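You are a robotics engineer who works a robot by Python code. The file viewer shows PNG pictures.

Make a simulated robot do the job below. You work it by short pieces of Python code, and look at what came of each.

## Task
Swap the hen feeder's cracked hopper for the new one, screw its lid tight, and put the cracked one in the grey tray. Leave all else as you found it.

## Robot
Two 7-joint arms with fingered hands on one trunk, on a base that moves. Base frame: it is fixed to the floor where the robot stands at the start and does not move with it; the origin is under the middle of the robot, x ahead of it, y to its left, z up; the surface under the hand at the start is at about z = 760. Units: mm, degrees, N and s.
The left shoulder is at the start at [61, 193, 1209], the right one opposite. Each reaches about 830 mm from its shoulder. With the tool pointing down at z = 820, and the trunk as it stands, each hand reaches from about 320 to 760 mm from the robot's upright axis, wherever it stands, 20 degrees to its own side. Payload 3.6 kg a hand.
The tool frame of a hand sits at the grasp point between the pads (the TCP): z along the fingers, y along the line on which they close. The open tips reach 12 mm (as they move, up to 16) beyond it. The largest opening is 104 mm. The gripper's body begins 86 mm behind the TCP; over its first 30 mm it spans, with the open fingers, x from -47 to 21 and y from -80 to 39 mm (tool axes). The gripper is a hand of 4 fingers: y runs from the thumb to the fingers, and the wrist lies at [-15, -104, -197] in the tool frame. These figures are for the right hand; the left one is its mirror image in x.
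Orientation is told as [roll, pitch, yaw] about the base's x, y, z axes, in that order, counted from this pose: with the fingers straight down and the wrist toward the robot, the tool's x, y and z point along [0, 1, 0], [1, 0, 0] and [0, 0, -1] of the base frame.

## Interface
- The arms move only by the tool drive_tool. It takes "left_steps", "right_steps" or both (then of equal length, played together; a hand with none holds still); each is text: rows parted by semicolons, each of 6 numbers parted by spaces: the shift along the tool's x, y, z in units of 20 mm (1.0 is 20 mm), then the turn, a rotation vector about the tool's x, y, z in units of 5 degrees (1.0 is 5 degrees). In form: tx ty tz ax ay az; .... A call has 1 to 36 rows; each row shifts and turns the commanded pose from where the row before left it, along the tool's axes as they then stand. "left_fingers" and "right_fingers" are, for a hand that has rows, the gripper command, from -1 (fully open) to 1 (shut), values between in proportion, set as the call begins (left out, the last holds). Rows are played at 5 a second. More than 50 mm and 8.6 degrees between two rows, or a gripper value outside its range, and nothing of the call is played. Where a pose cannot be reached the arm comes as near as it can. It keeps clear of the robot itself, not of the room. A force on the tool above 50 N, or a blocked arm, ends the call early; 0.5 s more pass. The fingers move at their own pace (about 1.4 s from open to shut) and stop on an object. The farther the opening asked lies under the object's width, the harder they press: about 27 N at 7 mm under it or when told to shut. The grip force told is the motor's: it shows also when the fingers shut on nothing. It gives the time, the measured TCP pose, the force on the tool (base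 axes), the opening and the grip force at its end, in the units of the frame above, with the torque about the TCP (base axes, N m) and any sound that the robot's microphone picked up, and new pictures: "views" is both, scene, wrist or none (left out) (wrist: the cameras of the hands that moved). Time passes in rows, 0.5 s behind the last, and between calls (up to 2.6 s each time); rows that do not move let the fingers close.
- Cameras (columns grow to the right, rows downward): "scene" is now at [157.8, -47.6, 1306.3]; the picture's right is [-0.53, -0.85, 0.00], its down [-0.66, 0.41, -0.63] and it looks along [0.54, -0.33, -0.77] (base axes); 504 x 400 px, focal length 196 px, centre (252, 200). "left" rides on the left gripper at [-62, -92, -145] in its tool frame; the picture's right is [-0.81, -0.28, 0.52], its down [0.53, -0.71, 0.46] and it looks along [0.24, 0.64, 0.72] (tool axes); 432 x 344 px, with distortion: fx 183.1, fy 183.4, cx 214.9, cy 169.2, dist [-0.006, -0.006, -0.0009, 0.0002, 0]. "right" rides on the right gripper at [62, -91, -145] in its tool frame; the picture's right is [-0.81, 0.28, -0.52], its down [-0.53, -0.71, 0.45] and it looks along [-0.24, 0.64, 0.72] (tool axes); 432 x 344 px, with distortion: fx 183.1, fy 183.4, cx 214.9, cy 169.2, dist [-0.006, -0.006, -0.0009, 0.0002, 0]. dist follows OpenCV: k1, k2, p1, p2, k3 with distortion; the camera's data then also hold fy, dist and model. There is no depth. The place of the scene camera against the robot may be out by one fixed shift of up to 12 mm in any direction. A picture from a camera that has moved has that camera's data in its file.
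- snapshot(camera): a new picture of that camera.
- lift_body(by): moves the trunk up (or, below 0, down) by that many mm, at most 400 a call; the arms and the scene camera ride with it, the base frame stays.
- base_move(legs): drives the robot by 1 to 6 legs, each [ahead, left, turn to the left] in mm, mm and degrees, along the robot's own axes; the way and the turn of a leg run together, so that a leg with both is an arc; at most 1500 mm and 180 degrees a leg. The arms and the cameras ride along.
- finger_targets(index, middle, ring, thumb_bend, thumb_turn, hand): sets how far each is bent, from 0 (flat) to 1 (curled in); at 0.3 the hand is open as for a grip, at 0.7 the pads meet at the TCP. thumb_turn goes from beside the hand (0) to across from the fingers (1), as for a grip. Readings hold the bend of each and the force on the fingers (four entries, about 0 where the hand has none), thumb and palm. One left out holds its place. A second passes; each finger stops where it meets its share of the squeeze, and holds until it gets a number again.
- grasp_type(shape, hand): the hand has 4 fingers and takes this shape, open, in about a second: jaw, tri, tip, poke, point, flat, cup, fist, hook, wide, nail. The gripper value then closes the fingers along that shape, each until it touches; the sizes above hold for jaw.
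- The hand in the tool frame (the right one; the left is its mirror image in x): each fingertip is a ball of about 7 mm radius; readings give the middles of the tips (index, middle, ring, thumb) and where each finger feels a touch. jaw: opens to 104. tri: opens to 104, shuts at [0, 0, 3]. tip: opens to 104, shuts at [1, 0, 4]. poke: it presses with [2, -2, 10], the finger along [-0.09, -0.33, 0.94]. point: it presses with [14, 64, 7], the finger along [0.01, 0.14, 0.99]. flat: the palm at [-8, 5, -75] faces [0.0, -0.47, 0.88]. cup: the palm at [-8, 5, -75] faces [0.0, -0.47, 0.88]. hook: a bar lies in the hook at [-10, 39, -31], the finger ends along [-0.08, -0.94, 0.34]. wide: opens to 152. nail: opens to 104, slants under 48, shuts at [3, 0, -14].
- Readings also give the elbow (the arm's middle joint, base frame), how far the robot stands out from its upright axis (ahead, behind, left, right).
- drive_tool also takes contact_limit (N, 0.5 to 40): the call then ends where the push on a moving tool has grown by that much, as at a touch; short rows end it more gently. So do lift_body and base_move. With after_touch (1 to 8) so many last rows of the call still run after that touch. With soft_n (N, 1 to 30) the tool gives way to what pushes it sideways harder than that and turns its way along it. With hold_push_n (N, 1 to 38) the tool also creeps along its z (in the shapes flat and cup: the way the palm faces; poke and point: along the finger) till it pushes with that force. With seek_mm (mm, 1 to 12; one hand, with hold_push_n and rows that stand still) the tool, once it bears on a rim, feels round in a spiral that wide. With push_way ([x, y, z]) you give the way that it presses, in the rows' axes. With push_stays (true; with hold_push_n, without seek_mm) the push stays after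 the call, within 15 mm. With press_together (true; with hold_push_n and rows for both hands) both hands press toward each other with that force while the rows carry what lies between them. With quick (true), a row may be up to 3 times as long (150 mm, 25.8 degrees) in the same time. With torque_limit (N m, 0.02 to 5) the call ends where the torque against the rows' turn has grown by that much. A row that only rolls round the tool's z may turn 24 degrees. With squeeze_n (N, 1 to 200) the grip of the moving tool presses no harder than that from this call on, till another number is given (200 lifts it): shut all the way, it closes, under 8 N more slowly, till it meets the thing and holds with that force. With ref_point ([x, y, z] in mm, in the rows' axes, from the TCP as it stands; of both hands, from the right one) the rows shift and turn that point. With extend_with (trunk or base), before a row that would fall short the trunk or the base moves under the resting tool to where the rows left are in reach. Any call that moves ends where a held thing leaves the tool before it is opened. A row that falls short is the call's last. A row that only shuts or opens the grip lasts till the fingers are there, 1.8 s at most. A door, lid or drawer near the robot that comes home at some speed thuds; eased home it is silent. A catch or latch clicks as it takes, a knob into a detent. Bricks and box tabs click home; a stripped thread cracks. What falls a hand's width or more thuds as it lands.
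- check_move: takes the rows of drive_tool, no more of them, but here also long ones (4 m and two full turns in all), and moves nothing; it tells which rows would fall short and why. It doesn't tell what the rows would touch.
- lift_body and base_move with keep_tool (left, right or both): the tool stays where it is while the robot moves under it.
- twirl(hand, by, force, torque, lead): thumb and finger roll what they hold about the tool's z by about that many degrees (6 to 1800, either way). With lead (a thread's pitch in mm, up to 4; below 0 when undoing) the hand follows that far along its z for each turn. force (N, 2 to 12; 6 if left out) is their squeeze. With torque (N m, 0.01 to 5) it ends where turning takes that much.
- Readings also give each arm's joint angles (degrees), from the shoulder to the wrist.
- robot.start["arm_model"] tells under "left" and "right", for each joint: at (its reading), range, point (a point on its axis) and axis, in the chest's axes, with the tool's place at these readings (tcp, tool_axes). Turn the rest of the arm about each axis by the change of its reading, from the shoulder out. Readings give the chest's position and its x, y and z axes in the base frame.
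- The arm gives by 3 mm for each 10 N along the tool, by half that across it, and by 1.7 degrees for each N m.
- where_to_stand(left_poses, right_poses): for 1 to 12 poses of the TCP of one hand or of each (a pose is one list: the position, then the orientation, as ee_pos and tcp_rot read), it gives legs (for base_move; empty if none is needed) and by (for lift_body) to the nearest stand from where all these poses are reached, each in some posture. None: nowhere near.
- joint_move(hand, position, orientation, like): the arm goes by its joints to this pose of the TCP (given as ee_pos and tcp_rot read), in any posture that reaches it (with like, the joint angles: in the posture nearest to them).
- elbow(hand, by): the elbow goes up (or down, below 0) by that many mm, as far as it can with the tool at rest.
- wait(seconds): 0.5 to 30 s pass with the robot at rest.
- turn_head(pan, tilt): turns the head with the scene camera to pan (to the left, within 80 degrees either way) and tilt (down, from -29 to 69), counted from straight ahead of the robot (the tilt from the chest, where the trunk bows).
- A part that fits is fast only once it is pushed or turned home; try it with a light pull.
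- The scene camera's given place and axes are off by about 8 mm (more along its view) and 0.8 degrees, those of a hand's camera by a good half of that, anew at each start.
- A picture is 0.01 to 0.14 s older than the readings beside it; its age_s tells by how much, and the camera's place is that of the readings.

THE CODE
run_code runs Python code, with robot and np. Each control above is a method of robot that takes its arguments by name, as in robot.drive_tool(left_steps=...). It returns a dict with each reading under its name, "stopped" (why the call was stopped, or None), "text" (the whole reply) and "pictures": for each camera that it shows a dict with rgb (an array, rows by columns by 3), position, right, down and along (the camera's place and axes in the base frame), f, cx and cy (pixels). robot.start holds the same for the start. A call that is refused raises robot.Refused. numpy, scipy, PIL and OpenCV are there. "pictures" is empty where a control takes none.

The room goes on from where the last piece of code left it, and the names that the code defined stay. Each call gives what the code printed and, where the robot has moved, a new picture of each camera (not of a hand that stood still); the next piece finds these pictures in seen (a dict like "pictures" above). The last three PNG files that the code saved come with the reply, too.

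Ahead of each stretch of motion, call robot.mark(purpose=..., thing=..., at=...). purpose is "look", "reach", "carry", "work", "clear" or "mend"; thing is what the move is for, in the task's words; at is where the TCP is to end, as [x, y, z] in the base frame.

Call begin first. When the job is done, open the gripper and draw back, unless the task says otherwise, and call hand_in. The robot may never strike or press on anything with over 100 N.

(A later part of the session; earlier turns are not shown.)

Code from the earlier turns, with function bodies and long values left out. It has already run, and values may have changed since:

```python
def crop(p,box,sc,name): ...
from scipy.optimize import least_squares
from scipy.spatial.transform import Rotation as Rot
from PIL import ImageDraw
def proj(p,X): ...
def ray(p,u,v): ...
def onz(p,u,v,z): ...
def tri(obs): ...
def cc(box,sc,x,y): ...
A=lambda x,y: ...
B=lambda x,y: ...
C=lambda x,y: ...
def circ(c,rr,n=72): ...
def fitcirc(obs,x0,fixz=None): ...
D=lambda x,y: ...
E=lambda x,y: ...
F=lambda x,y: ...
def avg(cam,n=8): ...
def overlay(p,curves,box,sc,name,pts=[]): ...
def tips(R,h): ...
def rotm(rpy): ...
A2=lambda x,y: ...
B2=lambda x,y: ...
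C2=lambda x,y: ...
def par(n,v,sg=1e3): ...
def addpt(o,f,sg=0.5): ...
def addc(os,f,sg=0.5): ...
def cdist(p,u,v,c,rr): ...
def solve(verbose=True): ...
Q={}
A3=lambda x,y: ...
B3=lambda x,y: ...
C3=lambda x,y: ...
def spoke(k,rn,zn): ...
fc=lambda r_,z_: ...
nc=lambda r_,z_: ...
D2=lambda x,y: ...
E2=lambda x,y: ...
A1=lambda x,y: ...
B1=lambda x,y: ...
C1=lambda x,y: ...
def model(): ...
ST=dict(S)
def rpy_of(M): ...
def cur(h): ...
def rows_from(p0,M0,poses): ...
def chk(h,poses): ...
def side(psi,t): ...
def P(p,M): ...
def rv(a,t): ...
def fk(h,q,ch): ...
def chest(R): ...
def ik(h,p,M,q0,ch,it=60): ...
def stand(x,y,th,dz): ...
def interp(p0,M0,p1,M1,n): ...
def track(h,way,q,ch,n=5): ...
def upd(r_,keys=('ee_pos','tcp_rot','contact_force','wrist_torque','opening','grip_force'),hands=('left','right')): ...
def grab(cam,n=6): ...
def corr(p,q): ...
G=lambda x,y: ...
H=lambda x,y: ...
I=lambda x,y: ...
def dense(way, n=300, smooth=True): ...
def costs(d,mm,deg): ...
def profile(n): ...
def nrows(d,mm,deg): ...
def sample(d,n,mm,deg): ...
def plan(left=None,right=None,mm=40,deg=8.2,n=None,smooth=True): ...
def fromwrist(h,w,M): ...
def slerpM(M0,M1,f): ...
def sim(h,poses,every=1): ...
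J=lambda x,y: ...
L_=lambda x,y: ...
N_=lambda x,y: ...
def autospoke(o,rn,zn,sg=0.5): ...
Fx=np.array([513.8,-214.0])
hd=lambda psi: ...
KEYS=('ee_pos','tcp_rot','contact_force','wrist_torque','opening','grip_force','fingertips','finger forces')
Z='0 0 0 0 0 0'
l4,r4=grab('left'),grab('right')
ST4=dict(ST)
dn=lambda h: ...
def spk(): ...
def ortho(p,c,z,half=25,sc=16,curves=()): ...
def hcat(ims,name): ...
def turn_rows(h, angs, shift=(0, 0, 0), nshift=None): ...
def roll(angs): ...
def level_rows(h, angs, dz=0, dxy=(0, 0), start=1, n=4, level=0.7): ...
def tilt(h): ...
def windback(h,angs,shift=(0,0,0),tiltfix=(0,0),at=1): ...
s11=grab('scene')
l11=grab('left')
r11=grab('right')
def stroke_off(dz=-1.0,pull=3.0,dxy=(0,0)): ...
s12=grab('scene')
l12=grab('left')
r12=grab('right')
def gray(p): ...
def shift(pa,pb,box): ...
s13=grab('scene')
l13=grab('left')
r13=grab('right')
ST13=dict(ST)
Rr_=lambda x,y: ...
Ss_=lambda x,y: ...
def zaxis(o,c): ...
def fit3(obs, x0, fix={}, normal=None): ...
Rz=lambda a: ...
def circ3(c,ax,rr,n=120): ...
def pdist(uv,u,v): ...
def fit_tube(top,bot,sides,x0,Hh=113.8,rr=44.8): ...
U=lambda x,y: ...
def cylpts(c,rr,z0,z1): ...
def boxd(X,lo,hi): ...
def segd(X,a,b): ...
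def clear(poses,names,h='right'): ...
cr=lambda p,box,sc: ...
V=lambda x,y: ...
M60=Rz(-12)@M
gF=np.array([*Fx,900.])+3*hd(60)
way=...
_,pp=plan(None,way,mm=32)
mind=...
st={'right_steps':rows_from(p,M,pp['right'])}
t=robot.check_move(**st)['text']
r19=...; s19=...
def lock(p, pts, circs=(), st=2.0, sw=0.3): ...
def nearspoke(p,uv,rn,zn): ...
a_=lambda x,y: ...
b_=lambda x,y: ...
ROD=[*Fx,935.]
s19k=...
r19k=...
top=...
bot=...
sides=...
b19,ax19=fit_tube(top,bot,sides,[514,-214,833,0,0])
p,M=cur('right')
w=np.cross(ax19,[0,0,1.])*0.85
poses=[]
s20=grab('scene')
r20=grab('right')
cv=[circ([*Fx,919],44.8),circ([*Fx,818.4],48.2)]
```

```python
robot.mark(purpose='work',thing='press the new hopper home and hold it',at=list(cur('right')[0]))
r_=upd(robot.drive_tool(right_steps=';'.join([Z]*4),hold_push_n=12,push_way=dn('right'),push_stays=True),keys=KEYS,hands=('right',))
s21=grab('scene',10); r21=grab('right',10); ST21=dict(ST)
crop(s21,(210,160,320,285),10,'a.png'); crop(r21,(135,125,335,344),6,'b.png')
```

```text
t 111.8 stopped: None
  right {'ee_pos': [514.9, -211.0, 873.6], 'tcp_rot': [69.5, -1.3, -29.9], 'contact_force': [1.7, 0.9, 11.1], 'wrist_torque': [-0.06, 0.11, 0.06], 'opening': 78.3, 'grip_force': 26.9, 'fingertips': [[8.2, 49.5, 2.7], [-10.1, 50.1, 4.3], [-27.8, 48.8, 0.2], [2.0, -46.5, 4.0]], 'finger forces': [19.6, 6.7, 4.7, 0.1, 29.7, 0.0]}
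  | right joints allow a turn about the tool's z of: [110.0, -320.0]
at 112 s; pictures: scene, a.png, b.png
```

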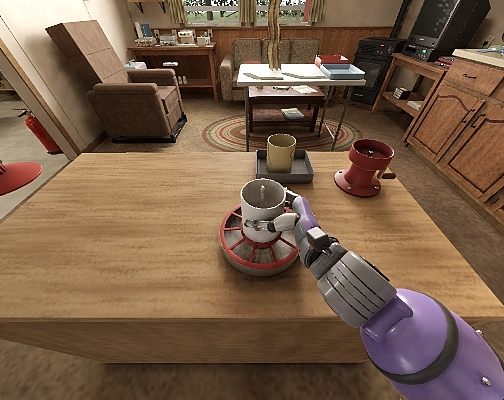

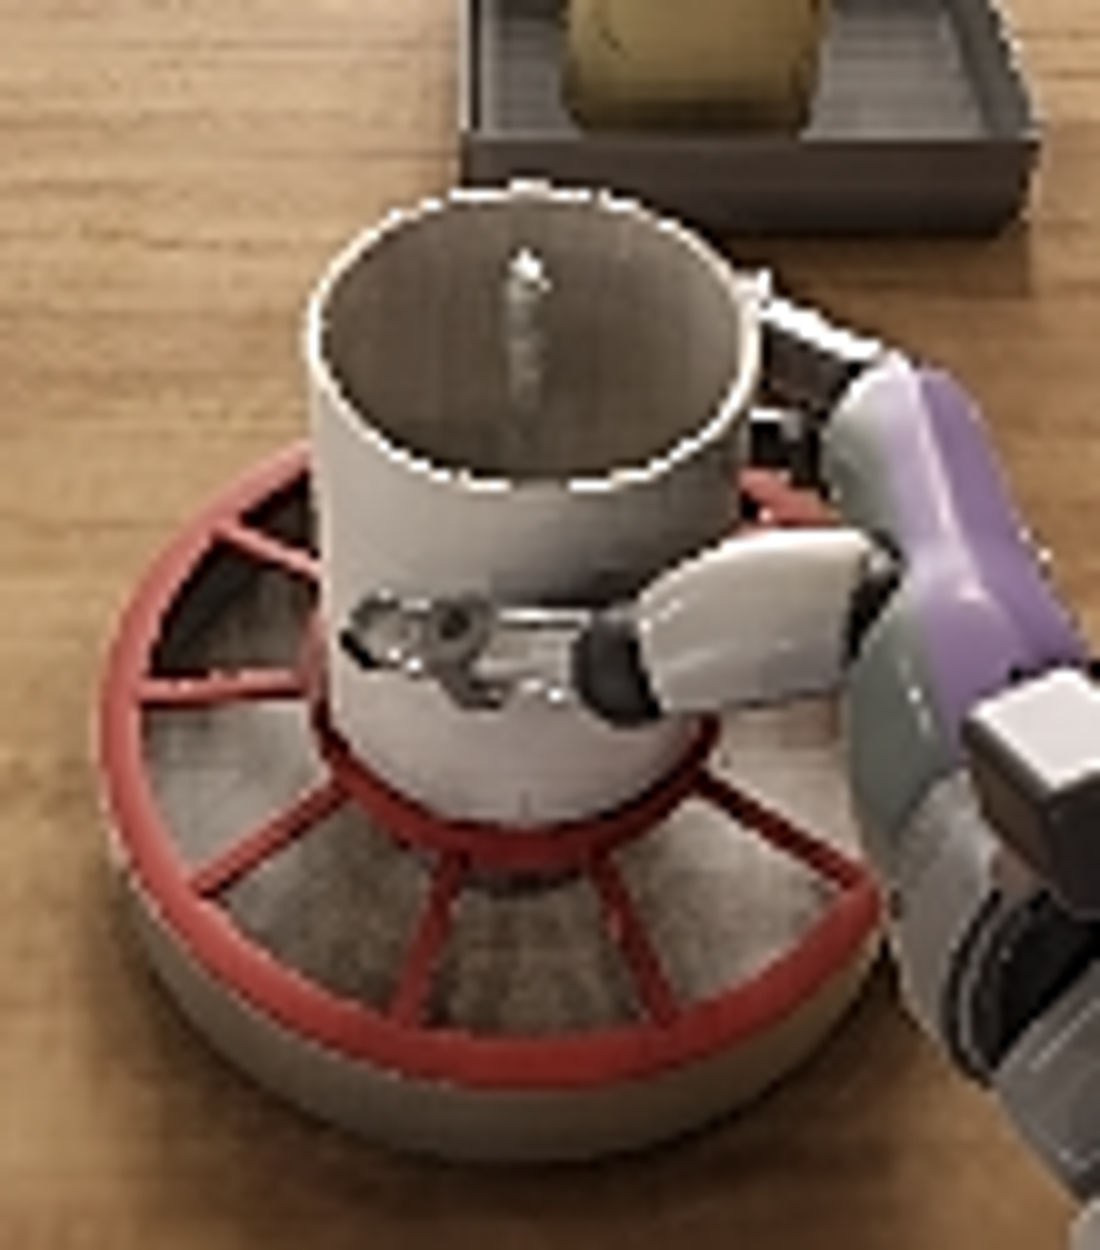

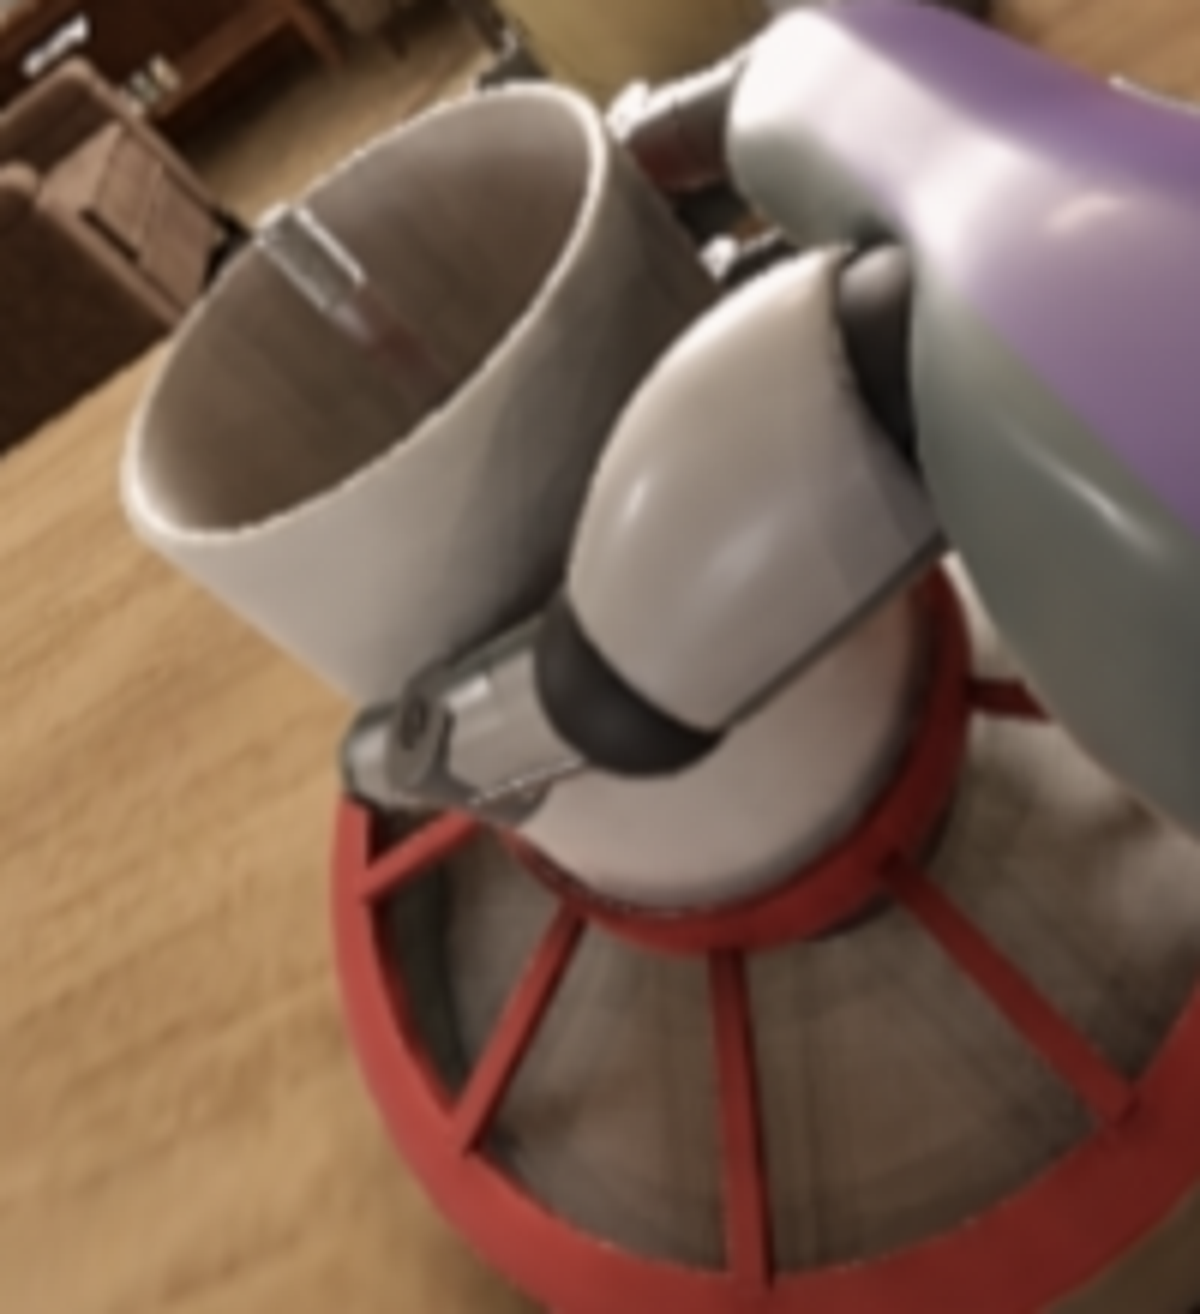

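```python
ROD=[*Fx,935.5]
s21k=lock(s21,[nearspoke(s21,a_(*q),'rs','zs') for q in [(222,530),(137,693),(197,885),(408,1020),(662,1018),(855,878)]]+[nearspoke(s21,a_(*q),'ri','zi') for q in [(310,683),(345,790),(445,868),(605,866),(697,786)]]+[(a_(528,266),ROD)],[(a_(*q),[*Fx,Q['zrim']],Q['rrim']) for q in [(98,730),(180,540),(200,955),(530,1090),(850,958)]])
r21k=lock(r21,[nearspoke(r21,b_(*q),'rs','zs') for q in [(367,890),(465,1140),(750,1280),(1122,1108)]]+[nearspoke(r21,b_(*q),'ri','zi') for q in [(572,915),(727,955),(893,868),(972,692)]]+[(b_(278,223),ROD)],[(b_(*q),[*Fx,Q['zrim']],Q['rrim']) for q in [(331,880),(360,1080),(470,1270)]])
ts=[(s21k,*a_(*q)) for q in [(305,335),(365,235),(530,182),(690,225),(762,330),(705,440),(545,494),(385,450)]]
tr=[(r21k,*b_(*q)) for q in [(119,475),(145,532),(205,545),(360,478),(500,360),(588,235),(608,150),(540,82),(420,113),(190,315)]]
print('new rim',fit3(ts+tr,[514,-214,920,45]),fit3(ts+tr,[514,-214,920,45],{3:44.8}))
# the lid's skirt, from the side view taken when it was lifted
sk=[Rr_(*a) for a in [(135,598),(168,620),(300,548),(450,425),(600,255),(668,172),(650,140)]]
rim_=[Rr_(*a) for a in [(20,680),(130,598),(300,455),(470,298),(640,140),(722,50)]]
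pl_=np.array(ST13['left_ee_pos']); 
print('lid rim',fit3(rim_+[Ss_(*a) for a in [(203,350),(574,355),(390,467),(260,430),(520,430)]],[514,-213,985,54]))
print('skirt',fit3(sk,[514,-213,978,40],{0:514.3,1:-213.5}))
print('old rim, lid just off (r13)',fit3([(r13,20+x/4,y/4) for x,y in [(537,848),(575,858),(680,802),(780,712),(835,620),(838,570)]],[514,-214,920,45],{3:44.8,2:920}))
```

```text
lock [ 0.08  0.03 -1.26  0.21 -0.1  -0.28] rms 0.97
lock [-0.21  2.51 -0.03  0.25 -0.06 -0.81] rms 1.36
new rim (array([ 516.5, -214.5,  919.7,   45.5]), np.float64(0.33)) (array([ 514.7, -214.9,  920.5,   44.8]), np.float64(0.4))
lid rim (array([ 517.3, -214.3,  980.1,   54.5]), np.float64(1.26))
skirt (array([ 514.3, -213.5,  976.4,   75.5]), np.float64(2.01))
old rim, lid just off (r13) (array([ 514.3, -214. ,  920. ,   44.8]), np.float64(0.4))
at 112 s; pictures: none, as the robot has not moved
```

```python
tgt=np.array([513.6,-213.3,972.])
wayL=[([505,-40,1022],rotm([0,0,75])),([513,-185,1008],rotm([0,0,104])),([513.6,-213.3,990],rotm([0,0,113])),(tgt,rotm([0,0,118]))]
st,pl=plan(wayL,None,mm=40); sim('left',pl['left'],1)
t=robot.check_move(**st)['text']; print(t)
if t.startswith('every row'):
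    robot.mark(purpose='carry',thing='the lid back onto the feeder',at=list(tgt))
    r_=upd(robot.drive_tool(**st),keys=KEYS); print(tilt('left'))
    s22=grab('scene',10); r22=grab('right',10); l22=grab('left'); ST22=dict(ST)
    crop(s22,(210,140,320,285),8,'a.png'); crop(r22,(100,85,270,245),7,'b.png')
```

```text
1 [ 489.  213. 1013.] [145.  78. -93. 113.  65. -98.  77.] 0.0 0.0 elb [ 170.  292. 1132.] wr [ 408.  147. 1211.]
2 [ 491.  180. 1016.] [ 142.   73.  -90.  115.   65. -104.   85.] 0.0 0.0 elb [ 195.  282. 1138.] wr [ 414.  109. 1214.]
3 [ 494.  141. 1018.] [ 144.   66.  -92.  116.   68. -109.   96.] 0.0 0.0 elb [ 225.  267. 1152.] wr [ 422.   65. 1216.]
4 [ 496.  102. 1020.] [ 147.   59.  -97.  115.   72. -111.  107.] 0.0 0.0 elb [ 252.  245. 1173.] wr [ 430.   21. 1218.]
5 [ 499.   64. 1021.] [ 152.   51. -103.  114.   78. -112.  118.] 0.0 0.0 elb [ 277.  216. 1199.] wr [ 439.  -23. 1219.]
6 [ 501.   25. 1022.] [ 155.   42. -107.  110.   85. -111.  127.] 0.0 0.0 elb [ 298.  182. 1224.] wr [ 448.  -66. 1219.]
7 [ 503.  -14. 1022.] [ 157.   33. -110.  106.   91. -110.  135.] 0.0 0.0 elb [ 315.  143. 1243.] wr [ 457. -109. 1219.]
8 [ 506.  -53. 1022.] [ 158.   25. -113.  100.   98. -109.  142.] 0.0 0.0 elb [ 329.   99. 1258.] wr [ 468. -151. 1219.]
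9 [ 508.  -91. 1020.] [ 158.   16. -115.   92.  105. -109.  148.] 0.0 0.0 elb [ 339.   52. 1266.] wr [ 483. -194. 1217.]
10 [ 510. -130. 1017.] [ 158.    7. -118.   82.  113. -109.  153.] 0.0 0.0 elb [ 345.    4. 1267.] wr [ 499. -235. 1214.]
11 [ 512. -168. 1012.] [ 157.   -2. -121.   71.  120. -110.  157.] 0.0 0.0 elb [ 348.  -42. 1259.] wr [ 515. -273. 1209.]
12 [ 513. -200. 1003.] [ 154.   -9. -123.   60.  125. -113.  161.] 0.0 0.0 elb [ 350.  -82. 1241.] wr [ 531. -304. 1200.]
13 [ 514. -213.  986.] [ 150.  -13. -125.   54.  128. -114.  166.] 0.0 0.0 elb [ 353. -100. 1222.] wr [ 543. -315. 1183.]
14 [ 514. -213.  972.] [ 148.  -13. -126.   53.  130. -114.  169.] 0.0 0.0 elb [ 357. -100. 1213.] wr [ 549. -313. 1169.]
every row is in reach
left fingertips at the last pose, as now bent (base frame): [[515.0, -197.0, 967.0], [499.0, -203.0, 969.0], [494.0, -230.0, 1038.0], [525.0, -232.0, 969.0]]
t 115.1 stopped: None
  left {'ee_pos': [511.7, -214.3, 972.6], 'tcp_rot': [0.2, -0.1, 117.9], 'contact_force': [0.3, 0.8, -1.2], 'wrist_torque': [0.0, 0.01, 0.0], 'opening': 19.0, 'grip_force': 14.8, 'fingertips': [[-8.2, 14.8, 5.1], [8.3, 17.1, 4.0], [25.0, -4.0, -65.6], [-1.4, -21.1, 3.5]], 'finger forces': [9.5, 7.3, 0.1, 0.0, 14.5, 0.0]}
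  right {'ee_pos': [514.9, -210.8, 873.8], 'tcp_rot': [69.7, -1.3, -29.9], 'contact_force': [1.8, 0.2, 11.6], 'wrist_torque': [0.0, 0.16, 0.0], 'opening': 78.0, 'grip_force': 26.8, 'fingertips': [[6.6, 49.9, 3.9], [-10.1, 50.1, 4.3], [-27.8, 48.8, 0.2], [2.0, -46.5, 4.0]], 'finger forces': [19.0, 7.1, 5.1, 0.0, 29.9, 0.0]}
  | left joints allow a turn about the tool's z of: [320.0, -10.0]
[-0.01  0.22]
at 115 s; pictures: scene, left, a.png, b.png
```

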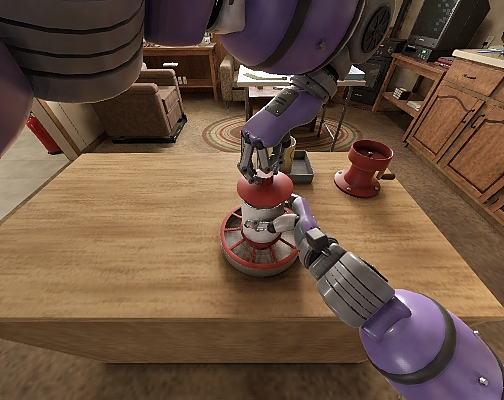

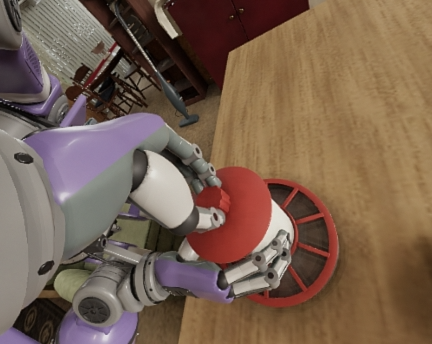

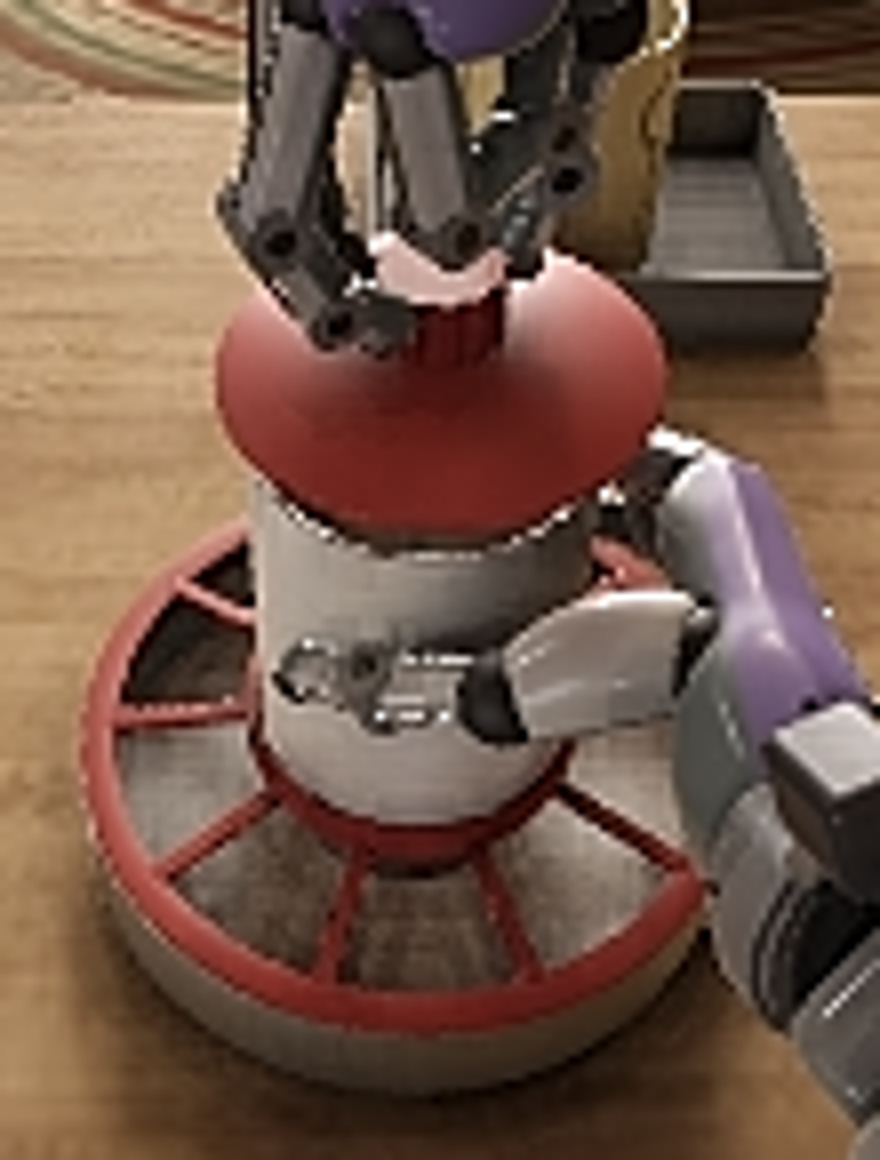

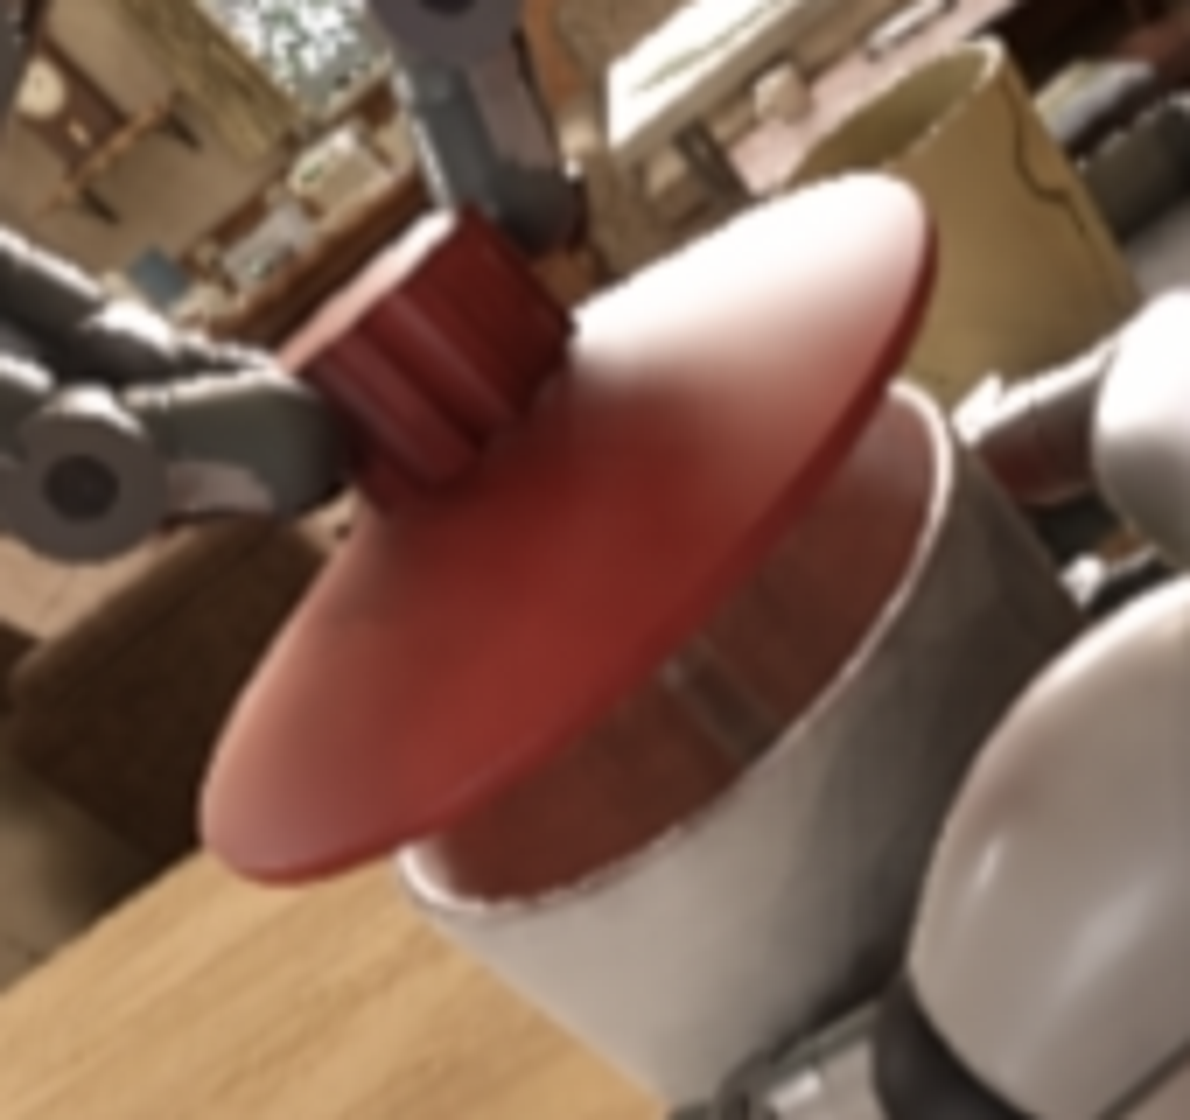

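```python
from scipy.ndimage import map_coordinates, gaussian_filter
def redness(p):
    a=p['rgb'].astype(float); return (a[...,0]-a[...,1])/(a[...,0]+a[...,1]+a[...,2]+30)
def edges(p,curve,rng=4,thr=0.03,keep=None):
    pc=corr(p,Q); uv=proj(pc,curve); cen=uv.mean(0); im=redness(p); out=[]
    for i in range(len(uv)-1):
        t=uv[i+1]-uv[i-1 if i else -2]; t/=np.linalg.norm(t); n=np.array([t[1],-t[0]]); n*=np.sign(n@(uv[i]-cen))
        if keep is not None and not keep(uv[i]): continue
        s_=np.arange(-rng,rng+.01,0.1); X=uv[i]+s_[:,None]*n
        if X.min()<2 or X[:,0].max()>im.shape[1]-2 or X[:,1].max()>im.shape[0]-2: continue
        v=gaussian_filter(map_coordinates(im,[X[:,1]-.5,X[:,0]-.5],order=1),4); g_=-np.gradient(v,0.1); k=np.argmax(g_)
        if g_[k]>thr and 3<k<len(s_)-4: out.append((p,*X[k]))
    return out
def panlock(p):
    e=edges(p,circ([*Fx,Q['zrim']],Q['rrim'],90),3)
    def mk(x):
        o=dict(p); o['position']=p['position']+x; return o
    def res(x):
        pc=corr(mk(x),Q); uv=proj(pc,circ([*Fx,Q['zrim']],Q['rrim'],180)); return np.r_[[pdist(uv,u,v)/0.4 for _,u,v in e],x/1.5]
    o=least_squares(res,np.zeros(3),loss='cauchy'); return mk(o.x),o.x.round(1),len(e)
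def lidfit(pics,z0,tiltfree=True,show=None):
    ps=[]; 
    for p in pics:
        pk,d,n=panlock(p); ps.append(pk); print('  ',p['cam'],'lock',d,n,end='')
    x=np.array([*Fx,z0,0,0.]); geo=lambda x:circ3(x[:3],[np.tan(np.radians(x[3])),np.tan(np.radians(x[4])),1],54.2,90)
    for it in range(3):
        E=[edges(p,geo(x),5 if it==0 else 2.5) for p in ps]; cs=[corr(p,Q) for p in ps]
        def res(x):
            c_=geo(x); out=[]
            for pc,e in zip(cs,E):
                uv=proj(pc,c_); out+=[pdist(uv,u,v)/0.4 for _,u,v in e]
            return np.r_[out,x[3:]/(5 if tiltfree else 0.01)]
        x=least_squares(res,x,loss='cauchy').x
    print('\n lid',x.round(2),[len(e) for e in E])
    if show:
        ims=[]
        for pc,e in zip(cs,E):
            c0=proj(pc,x[:3])[0].astype(int); hw=40 if pc['cam']=='scene' else 70; sc=560//(2*hw); box=(c0[0]-hw,c0[1]-hw,c0[0]+hw,c0[1]+hw)
            im=overlay(pc,[geo(x)],box,sc,None); d=ImageDraw.Draw(im)
            for _,u,v in e: d.point([((u-box[0])*sc+a,(v-box[1])*sc+b) for a in (-1,0,1) for b in (-1,0,1)],fill=(255,255,0))
            ims.append(im)
        hcat(ims,show)
    return x
x11=lidfit([s11,r11,l11],928.5); x12=lidfit([s12,r12,l12],929.6,show='a.png'); x13=lidfit([s13,r13,l13],940); x22=lidfit([s22,r22,l22],945,show='b.png')
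```

```text
scene lock [ 0.4 -0.5 -0.1] 59   right lock [ 0.9  0.3 -0.6] 25   left lock [ 0.3 -0.2 -0.1] 56
 lid [ 5.1373e+02 -2.1429e+02  9.2698e+02 -1.4400e+00 -4.3000e-01] [77, 41, 64]
   scene lock [ 0.2 -0.7 -0.2] 59   right lock [-0.   0.4  1.1] 24   left lock [ 0.5 -0.3 -0.6] 57
 lid [ 5.1482e+02 -2.1467e+02  9.2869e+02 -3.8100e+00  3.4000e-01] [73, 37, 65]
   scene lock [ 0.2 -0.6  0. ] 59   right lock [-0.   0.3  1.1] 25   left lock [-1.5  1.2 -0.5] 59
 lid [ 5.1337e+02 -2.1613e+02  9.3891e+02 -3.5600e+00  4.2000e-01] [71, 23, 64]
   scene lock [ 0.6  0.  -0.1] 61   right lock [0.3 1.2 0.7] 24   left lock [ 0.6 -0.   0.2] 58
 lid [ 512.75 -217.2   943.96   -2.21    1.49] [74, 29, 64]
at 115 s; pictures: a.png, b.png
```

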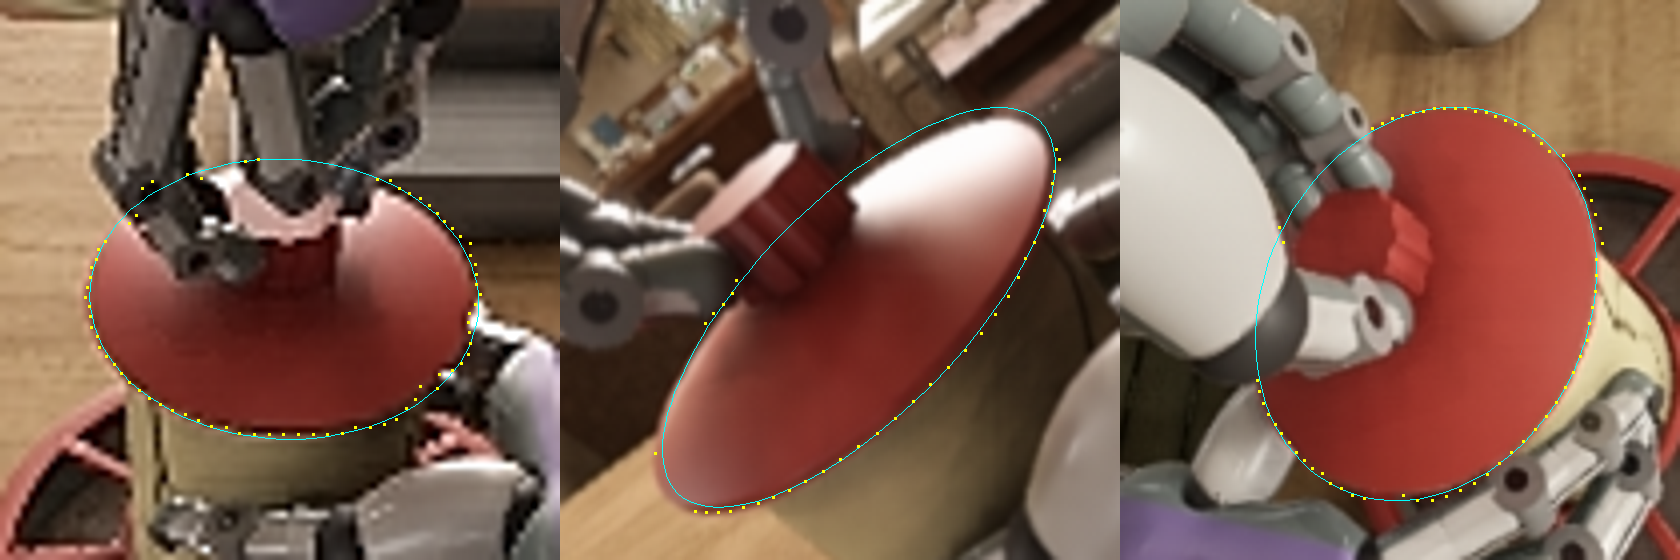

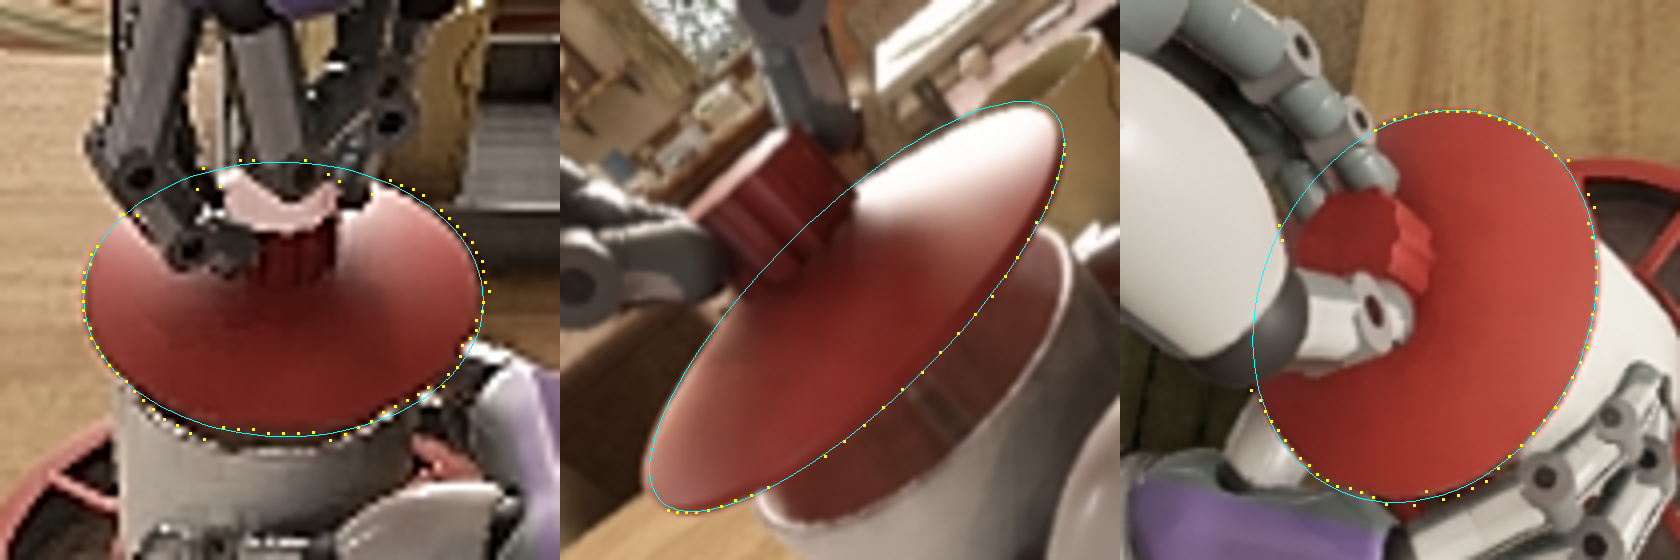

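```python
for n,pics,z in [('11',[s11,r11,l11],927),('12',[s12,r12,l12],928.6),('22',[s22,r22,l22],944)]:
    print(n); lidfit(pics,z,False); lidfit(pics[:2],z,False)
def inhand(p,R,z0):
    x=np.array([*R['left_ee_pos'][:2],z0]); pc=corr(p,Q)
    for it in range(3):
        e=edges(p,circ(x,54.2,90),5 if it==0 else 2.5)
        x=least_squares(lambda x:[pdist(proj(pc,circ(x,54.2,90)),u,v)/.4 for _,u,v in e],x,loss='cauchy').x
    M=rotm(R['left_tcp_rot']); return (M.T@(x-R['left_ee_pos'])).round(1)
print('in hand',inhand(l22,ST22,944),inhand(l13,ST13,939),inhand(l4,ST4,924))
```

```text
11
   scene lock [ 0.4 -0.5 -0.1] 59   right lock [ 0.9  0.3 -0.6] 25   left lock [ 0.3 -0.2 -0.1] 56
 lid [ 513.44 -213.95  926.37   -0.     -0.  ] [77, 38, 65]
   scene lock [ 0.4 -0.5 -0.1] 59   right lock [ 0.9  0.3 -0.6] 25
 lid [ 512.37 -214.62  927.3    -0.     -0.  ] [77, 40]
12
   scene lock [ 0.2 -0.7 -0.2] 59   right lock [-0.   0.4  1.1] 24   left lock [ 0.5 -0.3 -0.6] 57
 lid [ 513.3  -213.52  926.57   -0.     -0.  ] [73, 38, 64]
   scene lock [ 0.2 -0.7 -0.2] 59   right lock [-0.   0.4  1.1] 24
 lid [ 514.66 -213.95  925.39   -0.      0.  ] [71, 34]
22
   scene lock [ 0.6  0.  -0.1] 61   right lock [0.3 1.2 0.7] 24   left lock [ 0.6 -0.   0.2] 58
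 lid [ 511.78 -216.46  942.85   -0.      0.  ] [73, 32, 64]
   scene lock [ 0.6  0.  -0.1] 61   right lock [0.3 1.2 0.7] 24
 lid [ 510.67 -216.17  943.85   -0.     -0.  ] [73, 33]
in hand [ 1.6 -1.3 31.1] [ 1.5 -3.  29.2] [-2.2  2.1 28.6]
at 115 s; pictures: none, as the robot has not moved
```

```python
p,M=cur('left')
poses=[(p+[1.7*f,2.6*f,-dz],M) for dz,f in [(1,.6),(3,1),(6,1),(9,1),(11,1),(13,1),(14.5,1),(16,1),(17.5,1),(19,1),(20.5,1)]]
robot.mark(purpose='carry',thing='set the lid on the rod',at=list(poses[6][0]))
r_=upd(robot.drive_tool(left_steps=rows_from(p,M,poses),contact_limit=3.5),keys=KEYS); print(tilt('left'))
s23=grab('scene',8); r23=grab('right',8); l23=grab('left'); ST23=dict(ST)
x23=lidfit([s23,r23,l23],929,False); lidfit([s23,r23,l23],929,True,show='a.png')
hcat([cr(q,(125,105,265,245),5) for q in (r12,r23)],'b.png')
```

```text
t 117.6 stopped: stopped in row 10 (left hand): the force on the tool changed by as much as was asked; the commanded pose now lies on the row's line, as far along as the tool got
  left {'ee_pos': [513.8, -211.9, 957.8], 'tcp_rot': [0.0, -0.2, 117.8], 'contact_force': [-2.6, -1.1, 0.3], 'wrist_torque': [0.09, 0.02, 0.04], 'opening': 19.1, 'grip_force': 14.6, 'fingertips': [[-9.3, 14.2, 5.3], [8.3, 17.1, 4.0], [25.0, -4.0, -65.6], [-0.8, -21.0, 2.4]], 'finger forces': [9.6, 7.4, 0.1, 0.0, 14.6, 0.1]}
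  right {'ee_pos': [514.9, -210.7, 873.9], 'tcp_rot': [69.7, -1.2, -29.9], 'contact_force': [1.5, 0.0, 11.1], 'wrist_torque': [-0.01, 0.21, -0.02], 'opening': 77.0, 'grip_force': 27.3, 'fingertips': [[6.6, 49.9, 3.9], [-10.1, 50.1, 4.3], [-27.8, 48.8, 0.2], [1.5, -46.2, 3.1]], 'finger forces': [19.1, 7.1, 5.1, 0.0, 30.2, 0.0]}
  | left joints allow a turn about the tool's z of: [330.0, -10.0]
  | stopped in row 10 (left hand): the force on the tool changed by as much as was asked; the commanded pose now lies on the row's line, as far along as the tool got
[0.18 0.09]
   scene lock [ 0.5  0.2 -0.2] 58   right lock [0.2 1.4 0.7] 24   left lock [ 0.2 -0.2 -0.7] 54
 lid [ 513.63 -212.88  927.32   -0.     -0.  ] [79, 35, 64]
   scene lock [ 0.5  0.2 -0.2] 58   right lock [0.2 1.4 0.7] 24   left lock [ 0.2 -0.2 -0.7] 54
 lid [ 5.1406e+02 -2.1338e+02  9.2829e+02 -1.8300e+00 -3.9000e-01] [78, 38, 64]
at 118 s; pictures: scene, left, a.png, b.png
```

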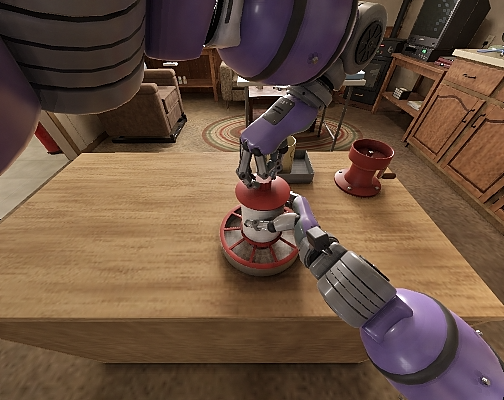

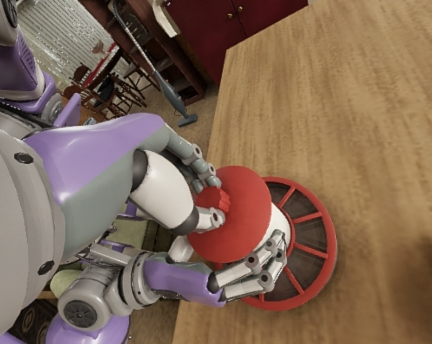

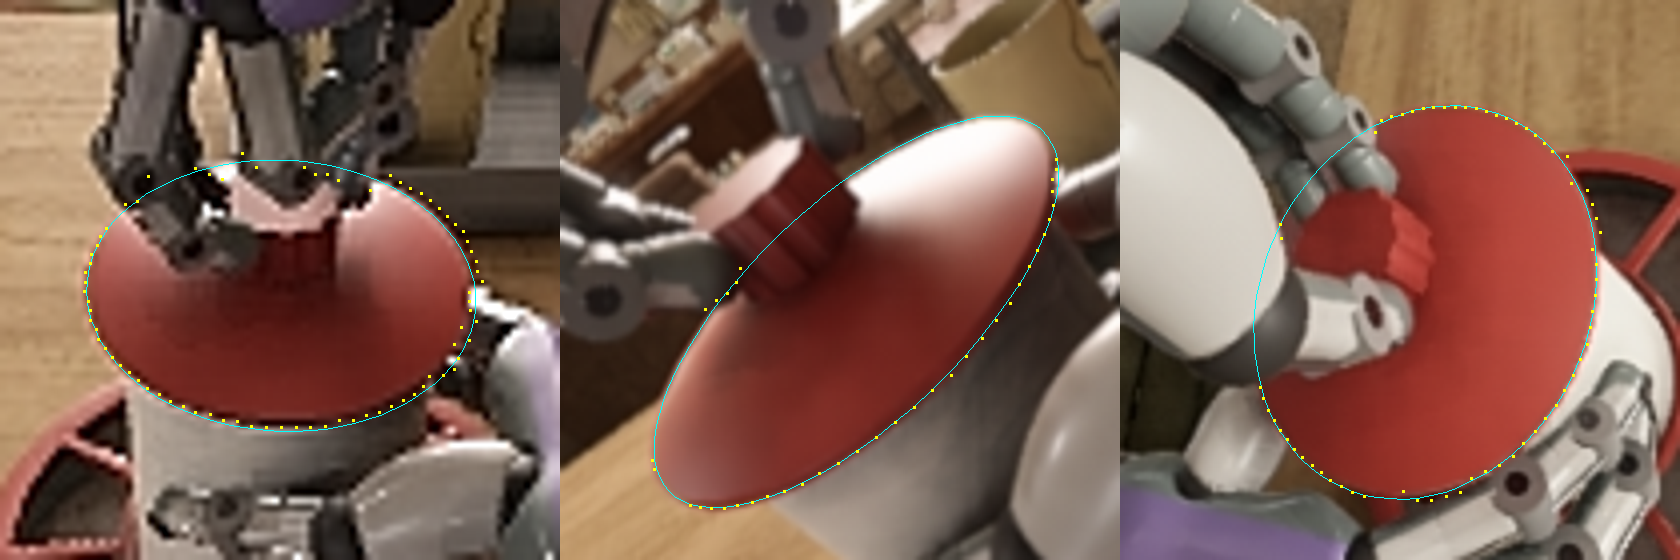

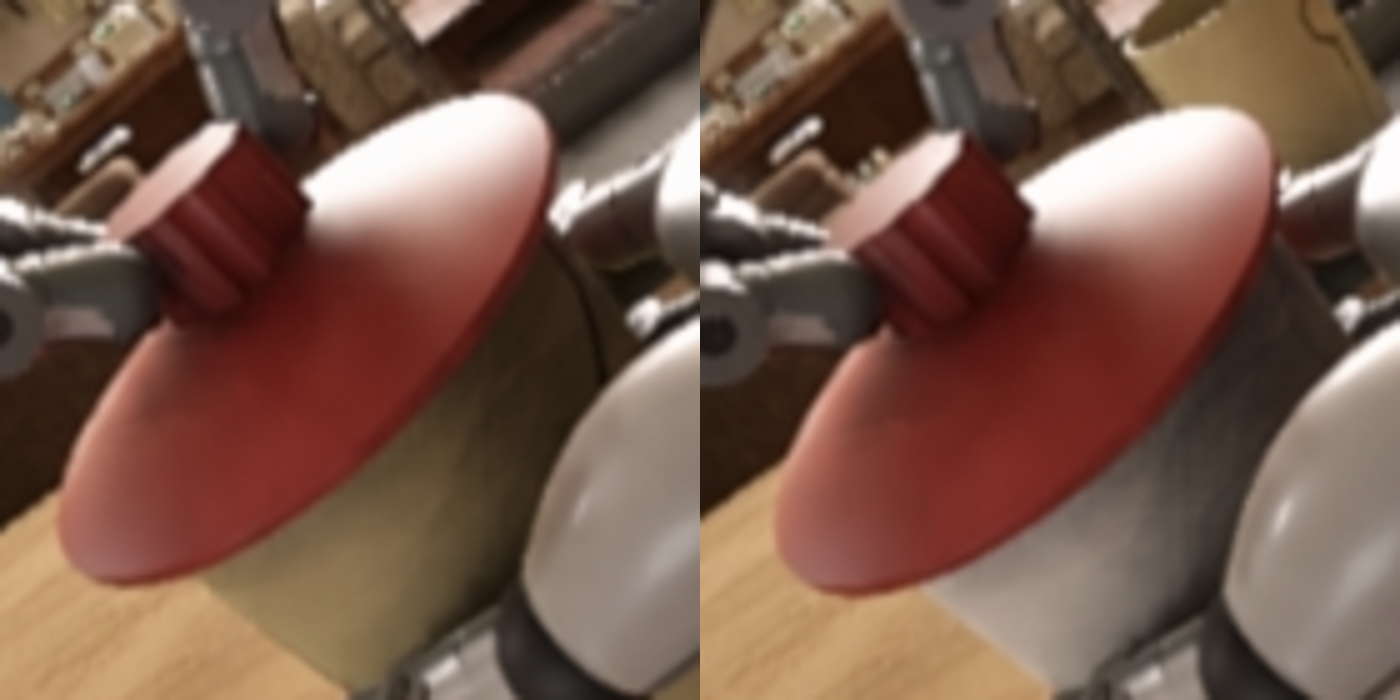

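```python
cw=[-6,-12]+[-16]*15+[-11,-6]
robot.mark(purpose='work',thing='screw the lid on clockwise',at=[513.8,-214,956])
r_=upd(robot.drive_tool(left_steps=windback('left',cw,(-0.8,-0.4,0),at=0),hold_push_n=3,ref_point=[1.3,-1.8,0],torque_limit=0.2),keys=KEYS); print(tilt('left'))
s24=grab('scene',8); r24=grab('right',8); l24=grab('left'); ST24=dict(ST)
x24=lidfit([s24,r24,l24],927,False)
print('lid',shift(r23,r24,(138,204,160,230)),shift(r23,r24,(220,124,245,142)),'pan',shift(r23,r24,(190,275,250,320)))
hcat([cr(q,(125,105,265,245),5) for q in (r23,r24)],'b.png')
```

```text
t 121.8 stopped: None
  left {'ee_pos': [512.5, -212.9, 954.4], 'tcp_rot': [0.4, -0.2, -157.0], 'contact_force': [-1.4, 3.2, 1.0], 'wrist_torque': [0.04, 0.02, 0.02], 'opening': 19.0, 'grip_force': 15.0, 'fingertips': [[-10.4, 14.7, 5.5], [9.2, 16.0, 4.2], [25.0, -4.0, -65.6], [-2.0, -20.8, 3.1]], 'finger forces': [8.8, 6.1, 0.0, 0.0, 14.5, 0.0]}
  right {'ee_pos': [514.8, -211.0, 873.8], 'tcp_rot': [69.8, -1.3, -30.0], 'contact_force': [0.3, -0.9, 11.6], 'wrist_torque': [0.05, 0.25, -0.05], 'opening': 77.8, 'grip_force': 26.7, 'fingertips': [[6.6, 49.9, 3.9], [-10.1, 50.1, 4.3], [-26.4, 48.5, 1.4], [1.5, -46.2, 3.1]], 'finger forces': [19.0, 6.9, 4.7, 0.0, 28.9, 0.0]}
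  | left joints allow a turn about the tool's z of: [60.0, -290.0]
[-0.45  0.03]
   scene lock [0.1 0.4 0.6] 58   right lock [0.1 1.6 1. ] 24   left lock [ 0.2 -1.  -1.5] 65
 lid [ 514.27 -213.9   925.87   -0.     -0.  ] [66, 40, 68]
lid [0.75  0.125] [0.875 0.5  ] pan [-0.125 -0.25 ]
at 122 s; pictures: scene, left, b.png
```

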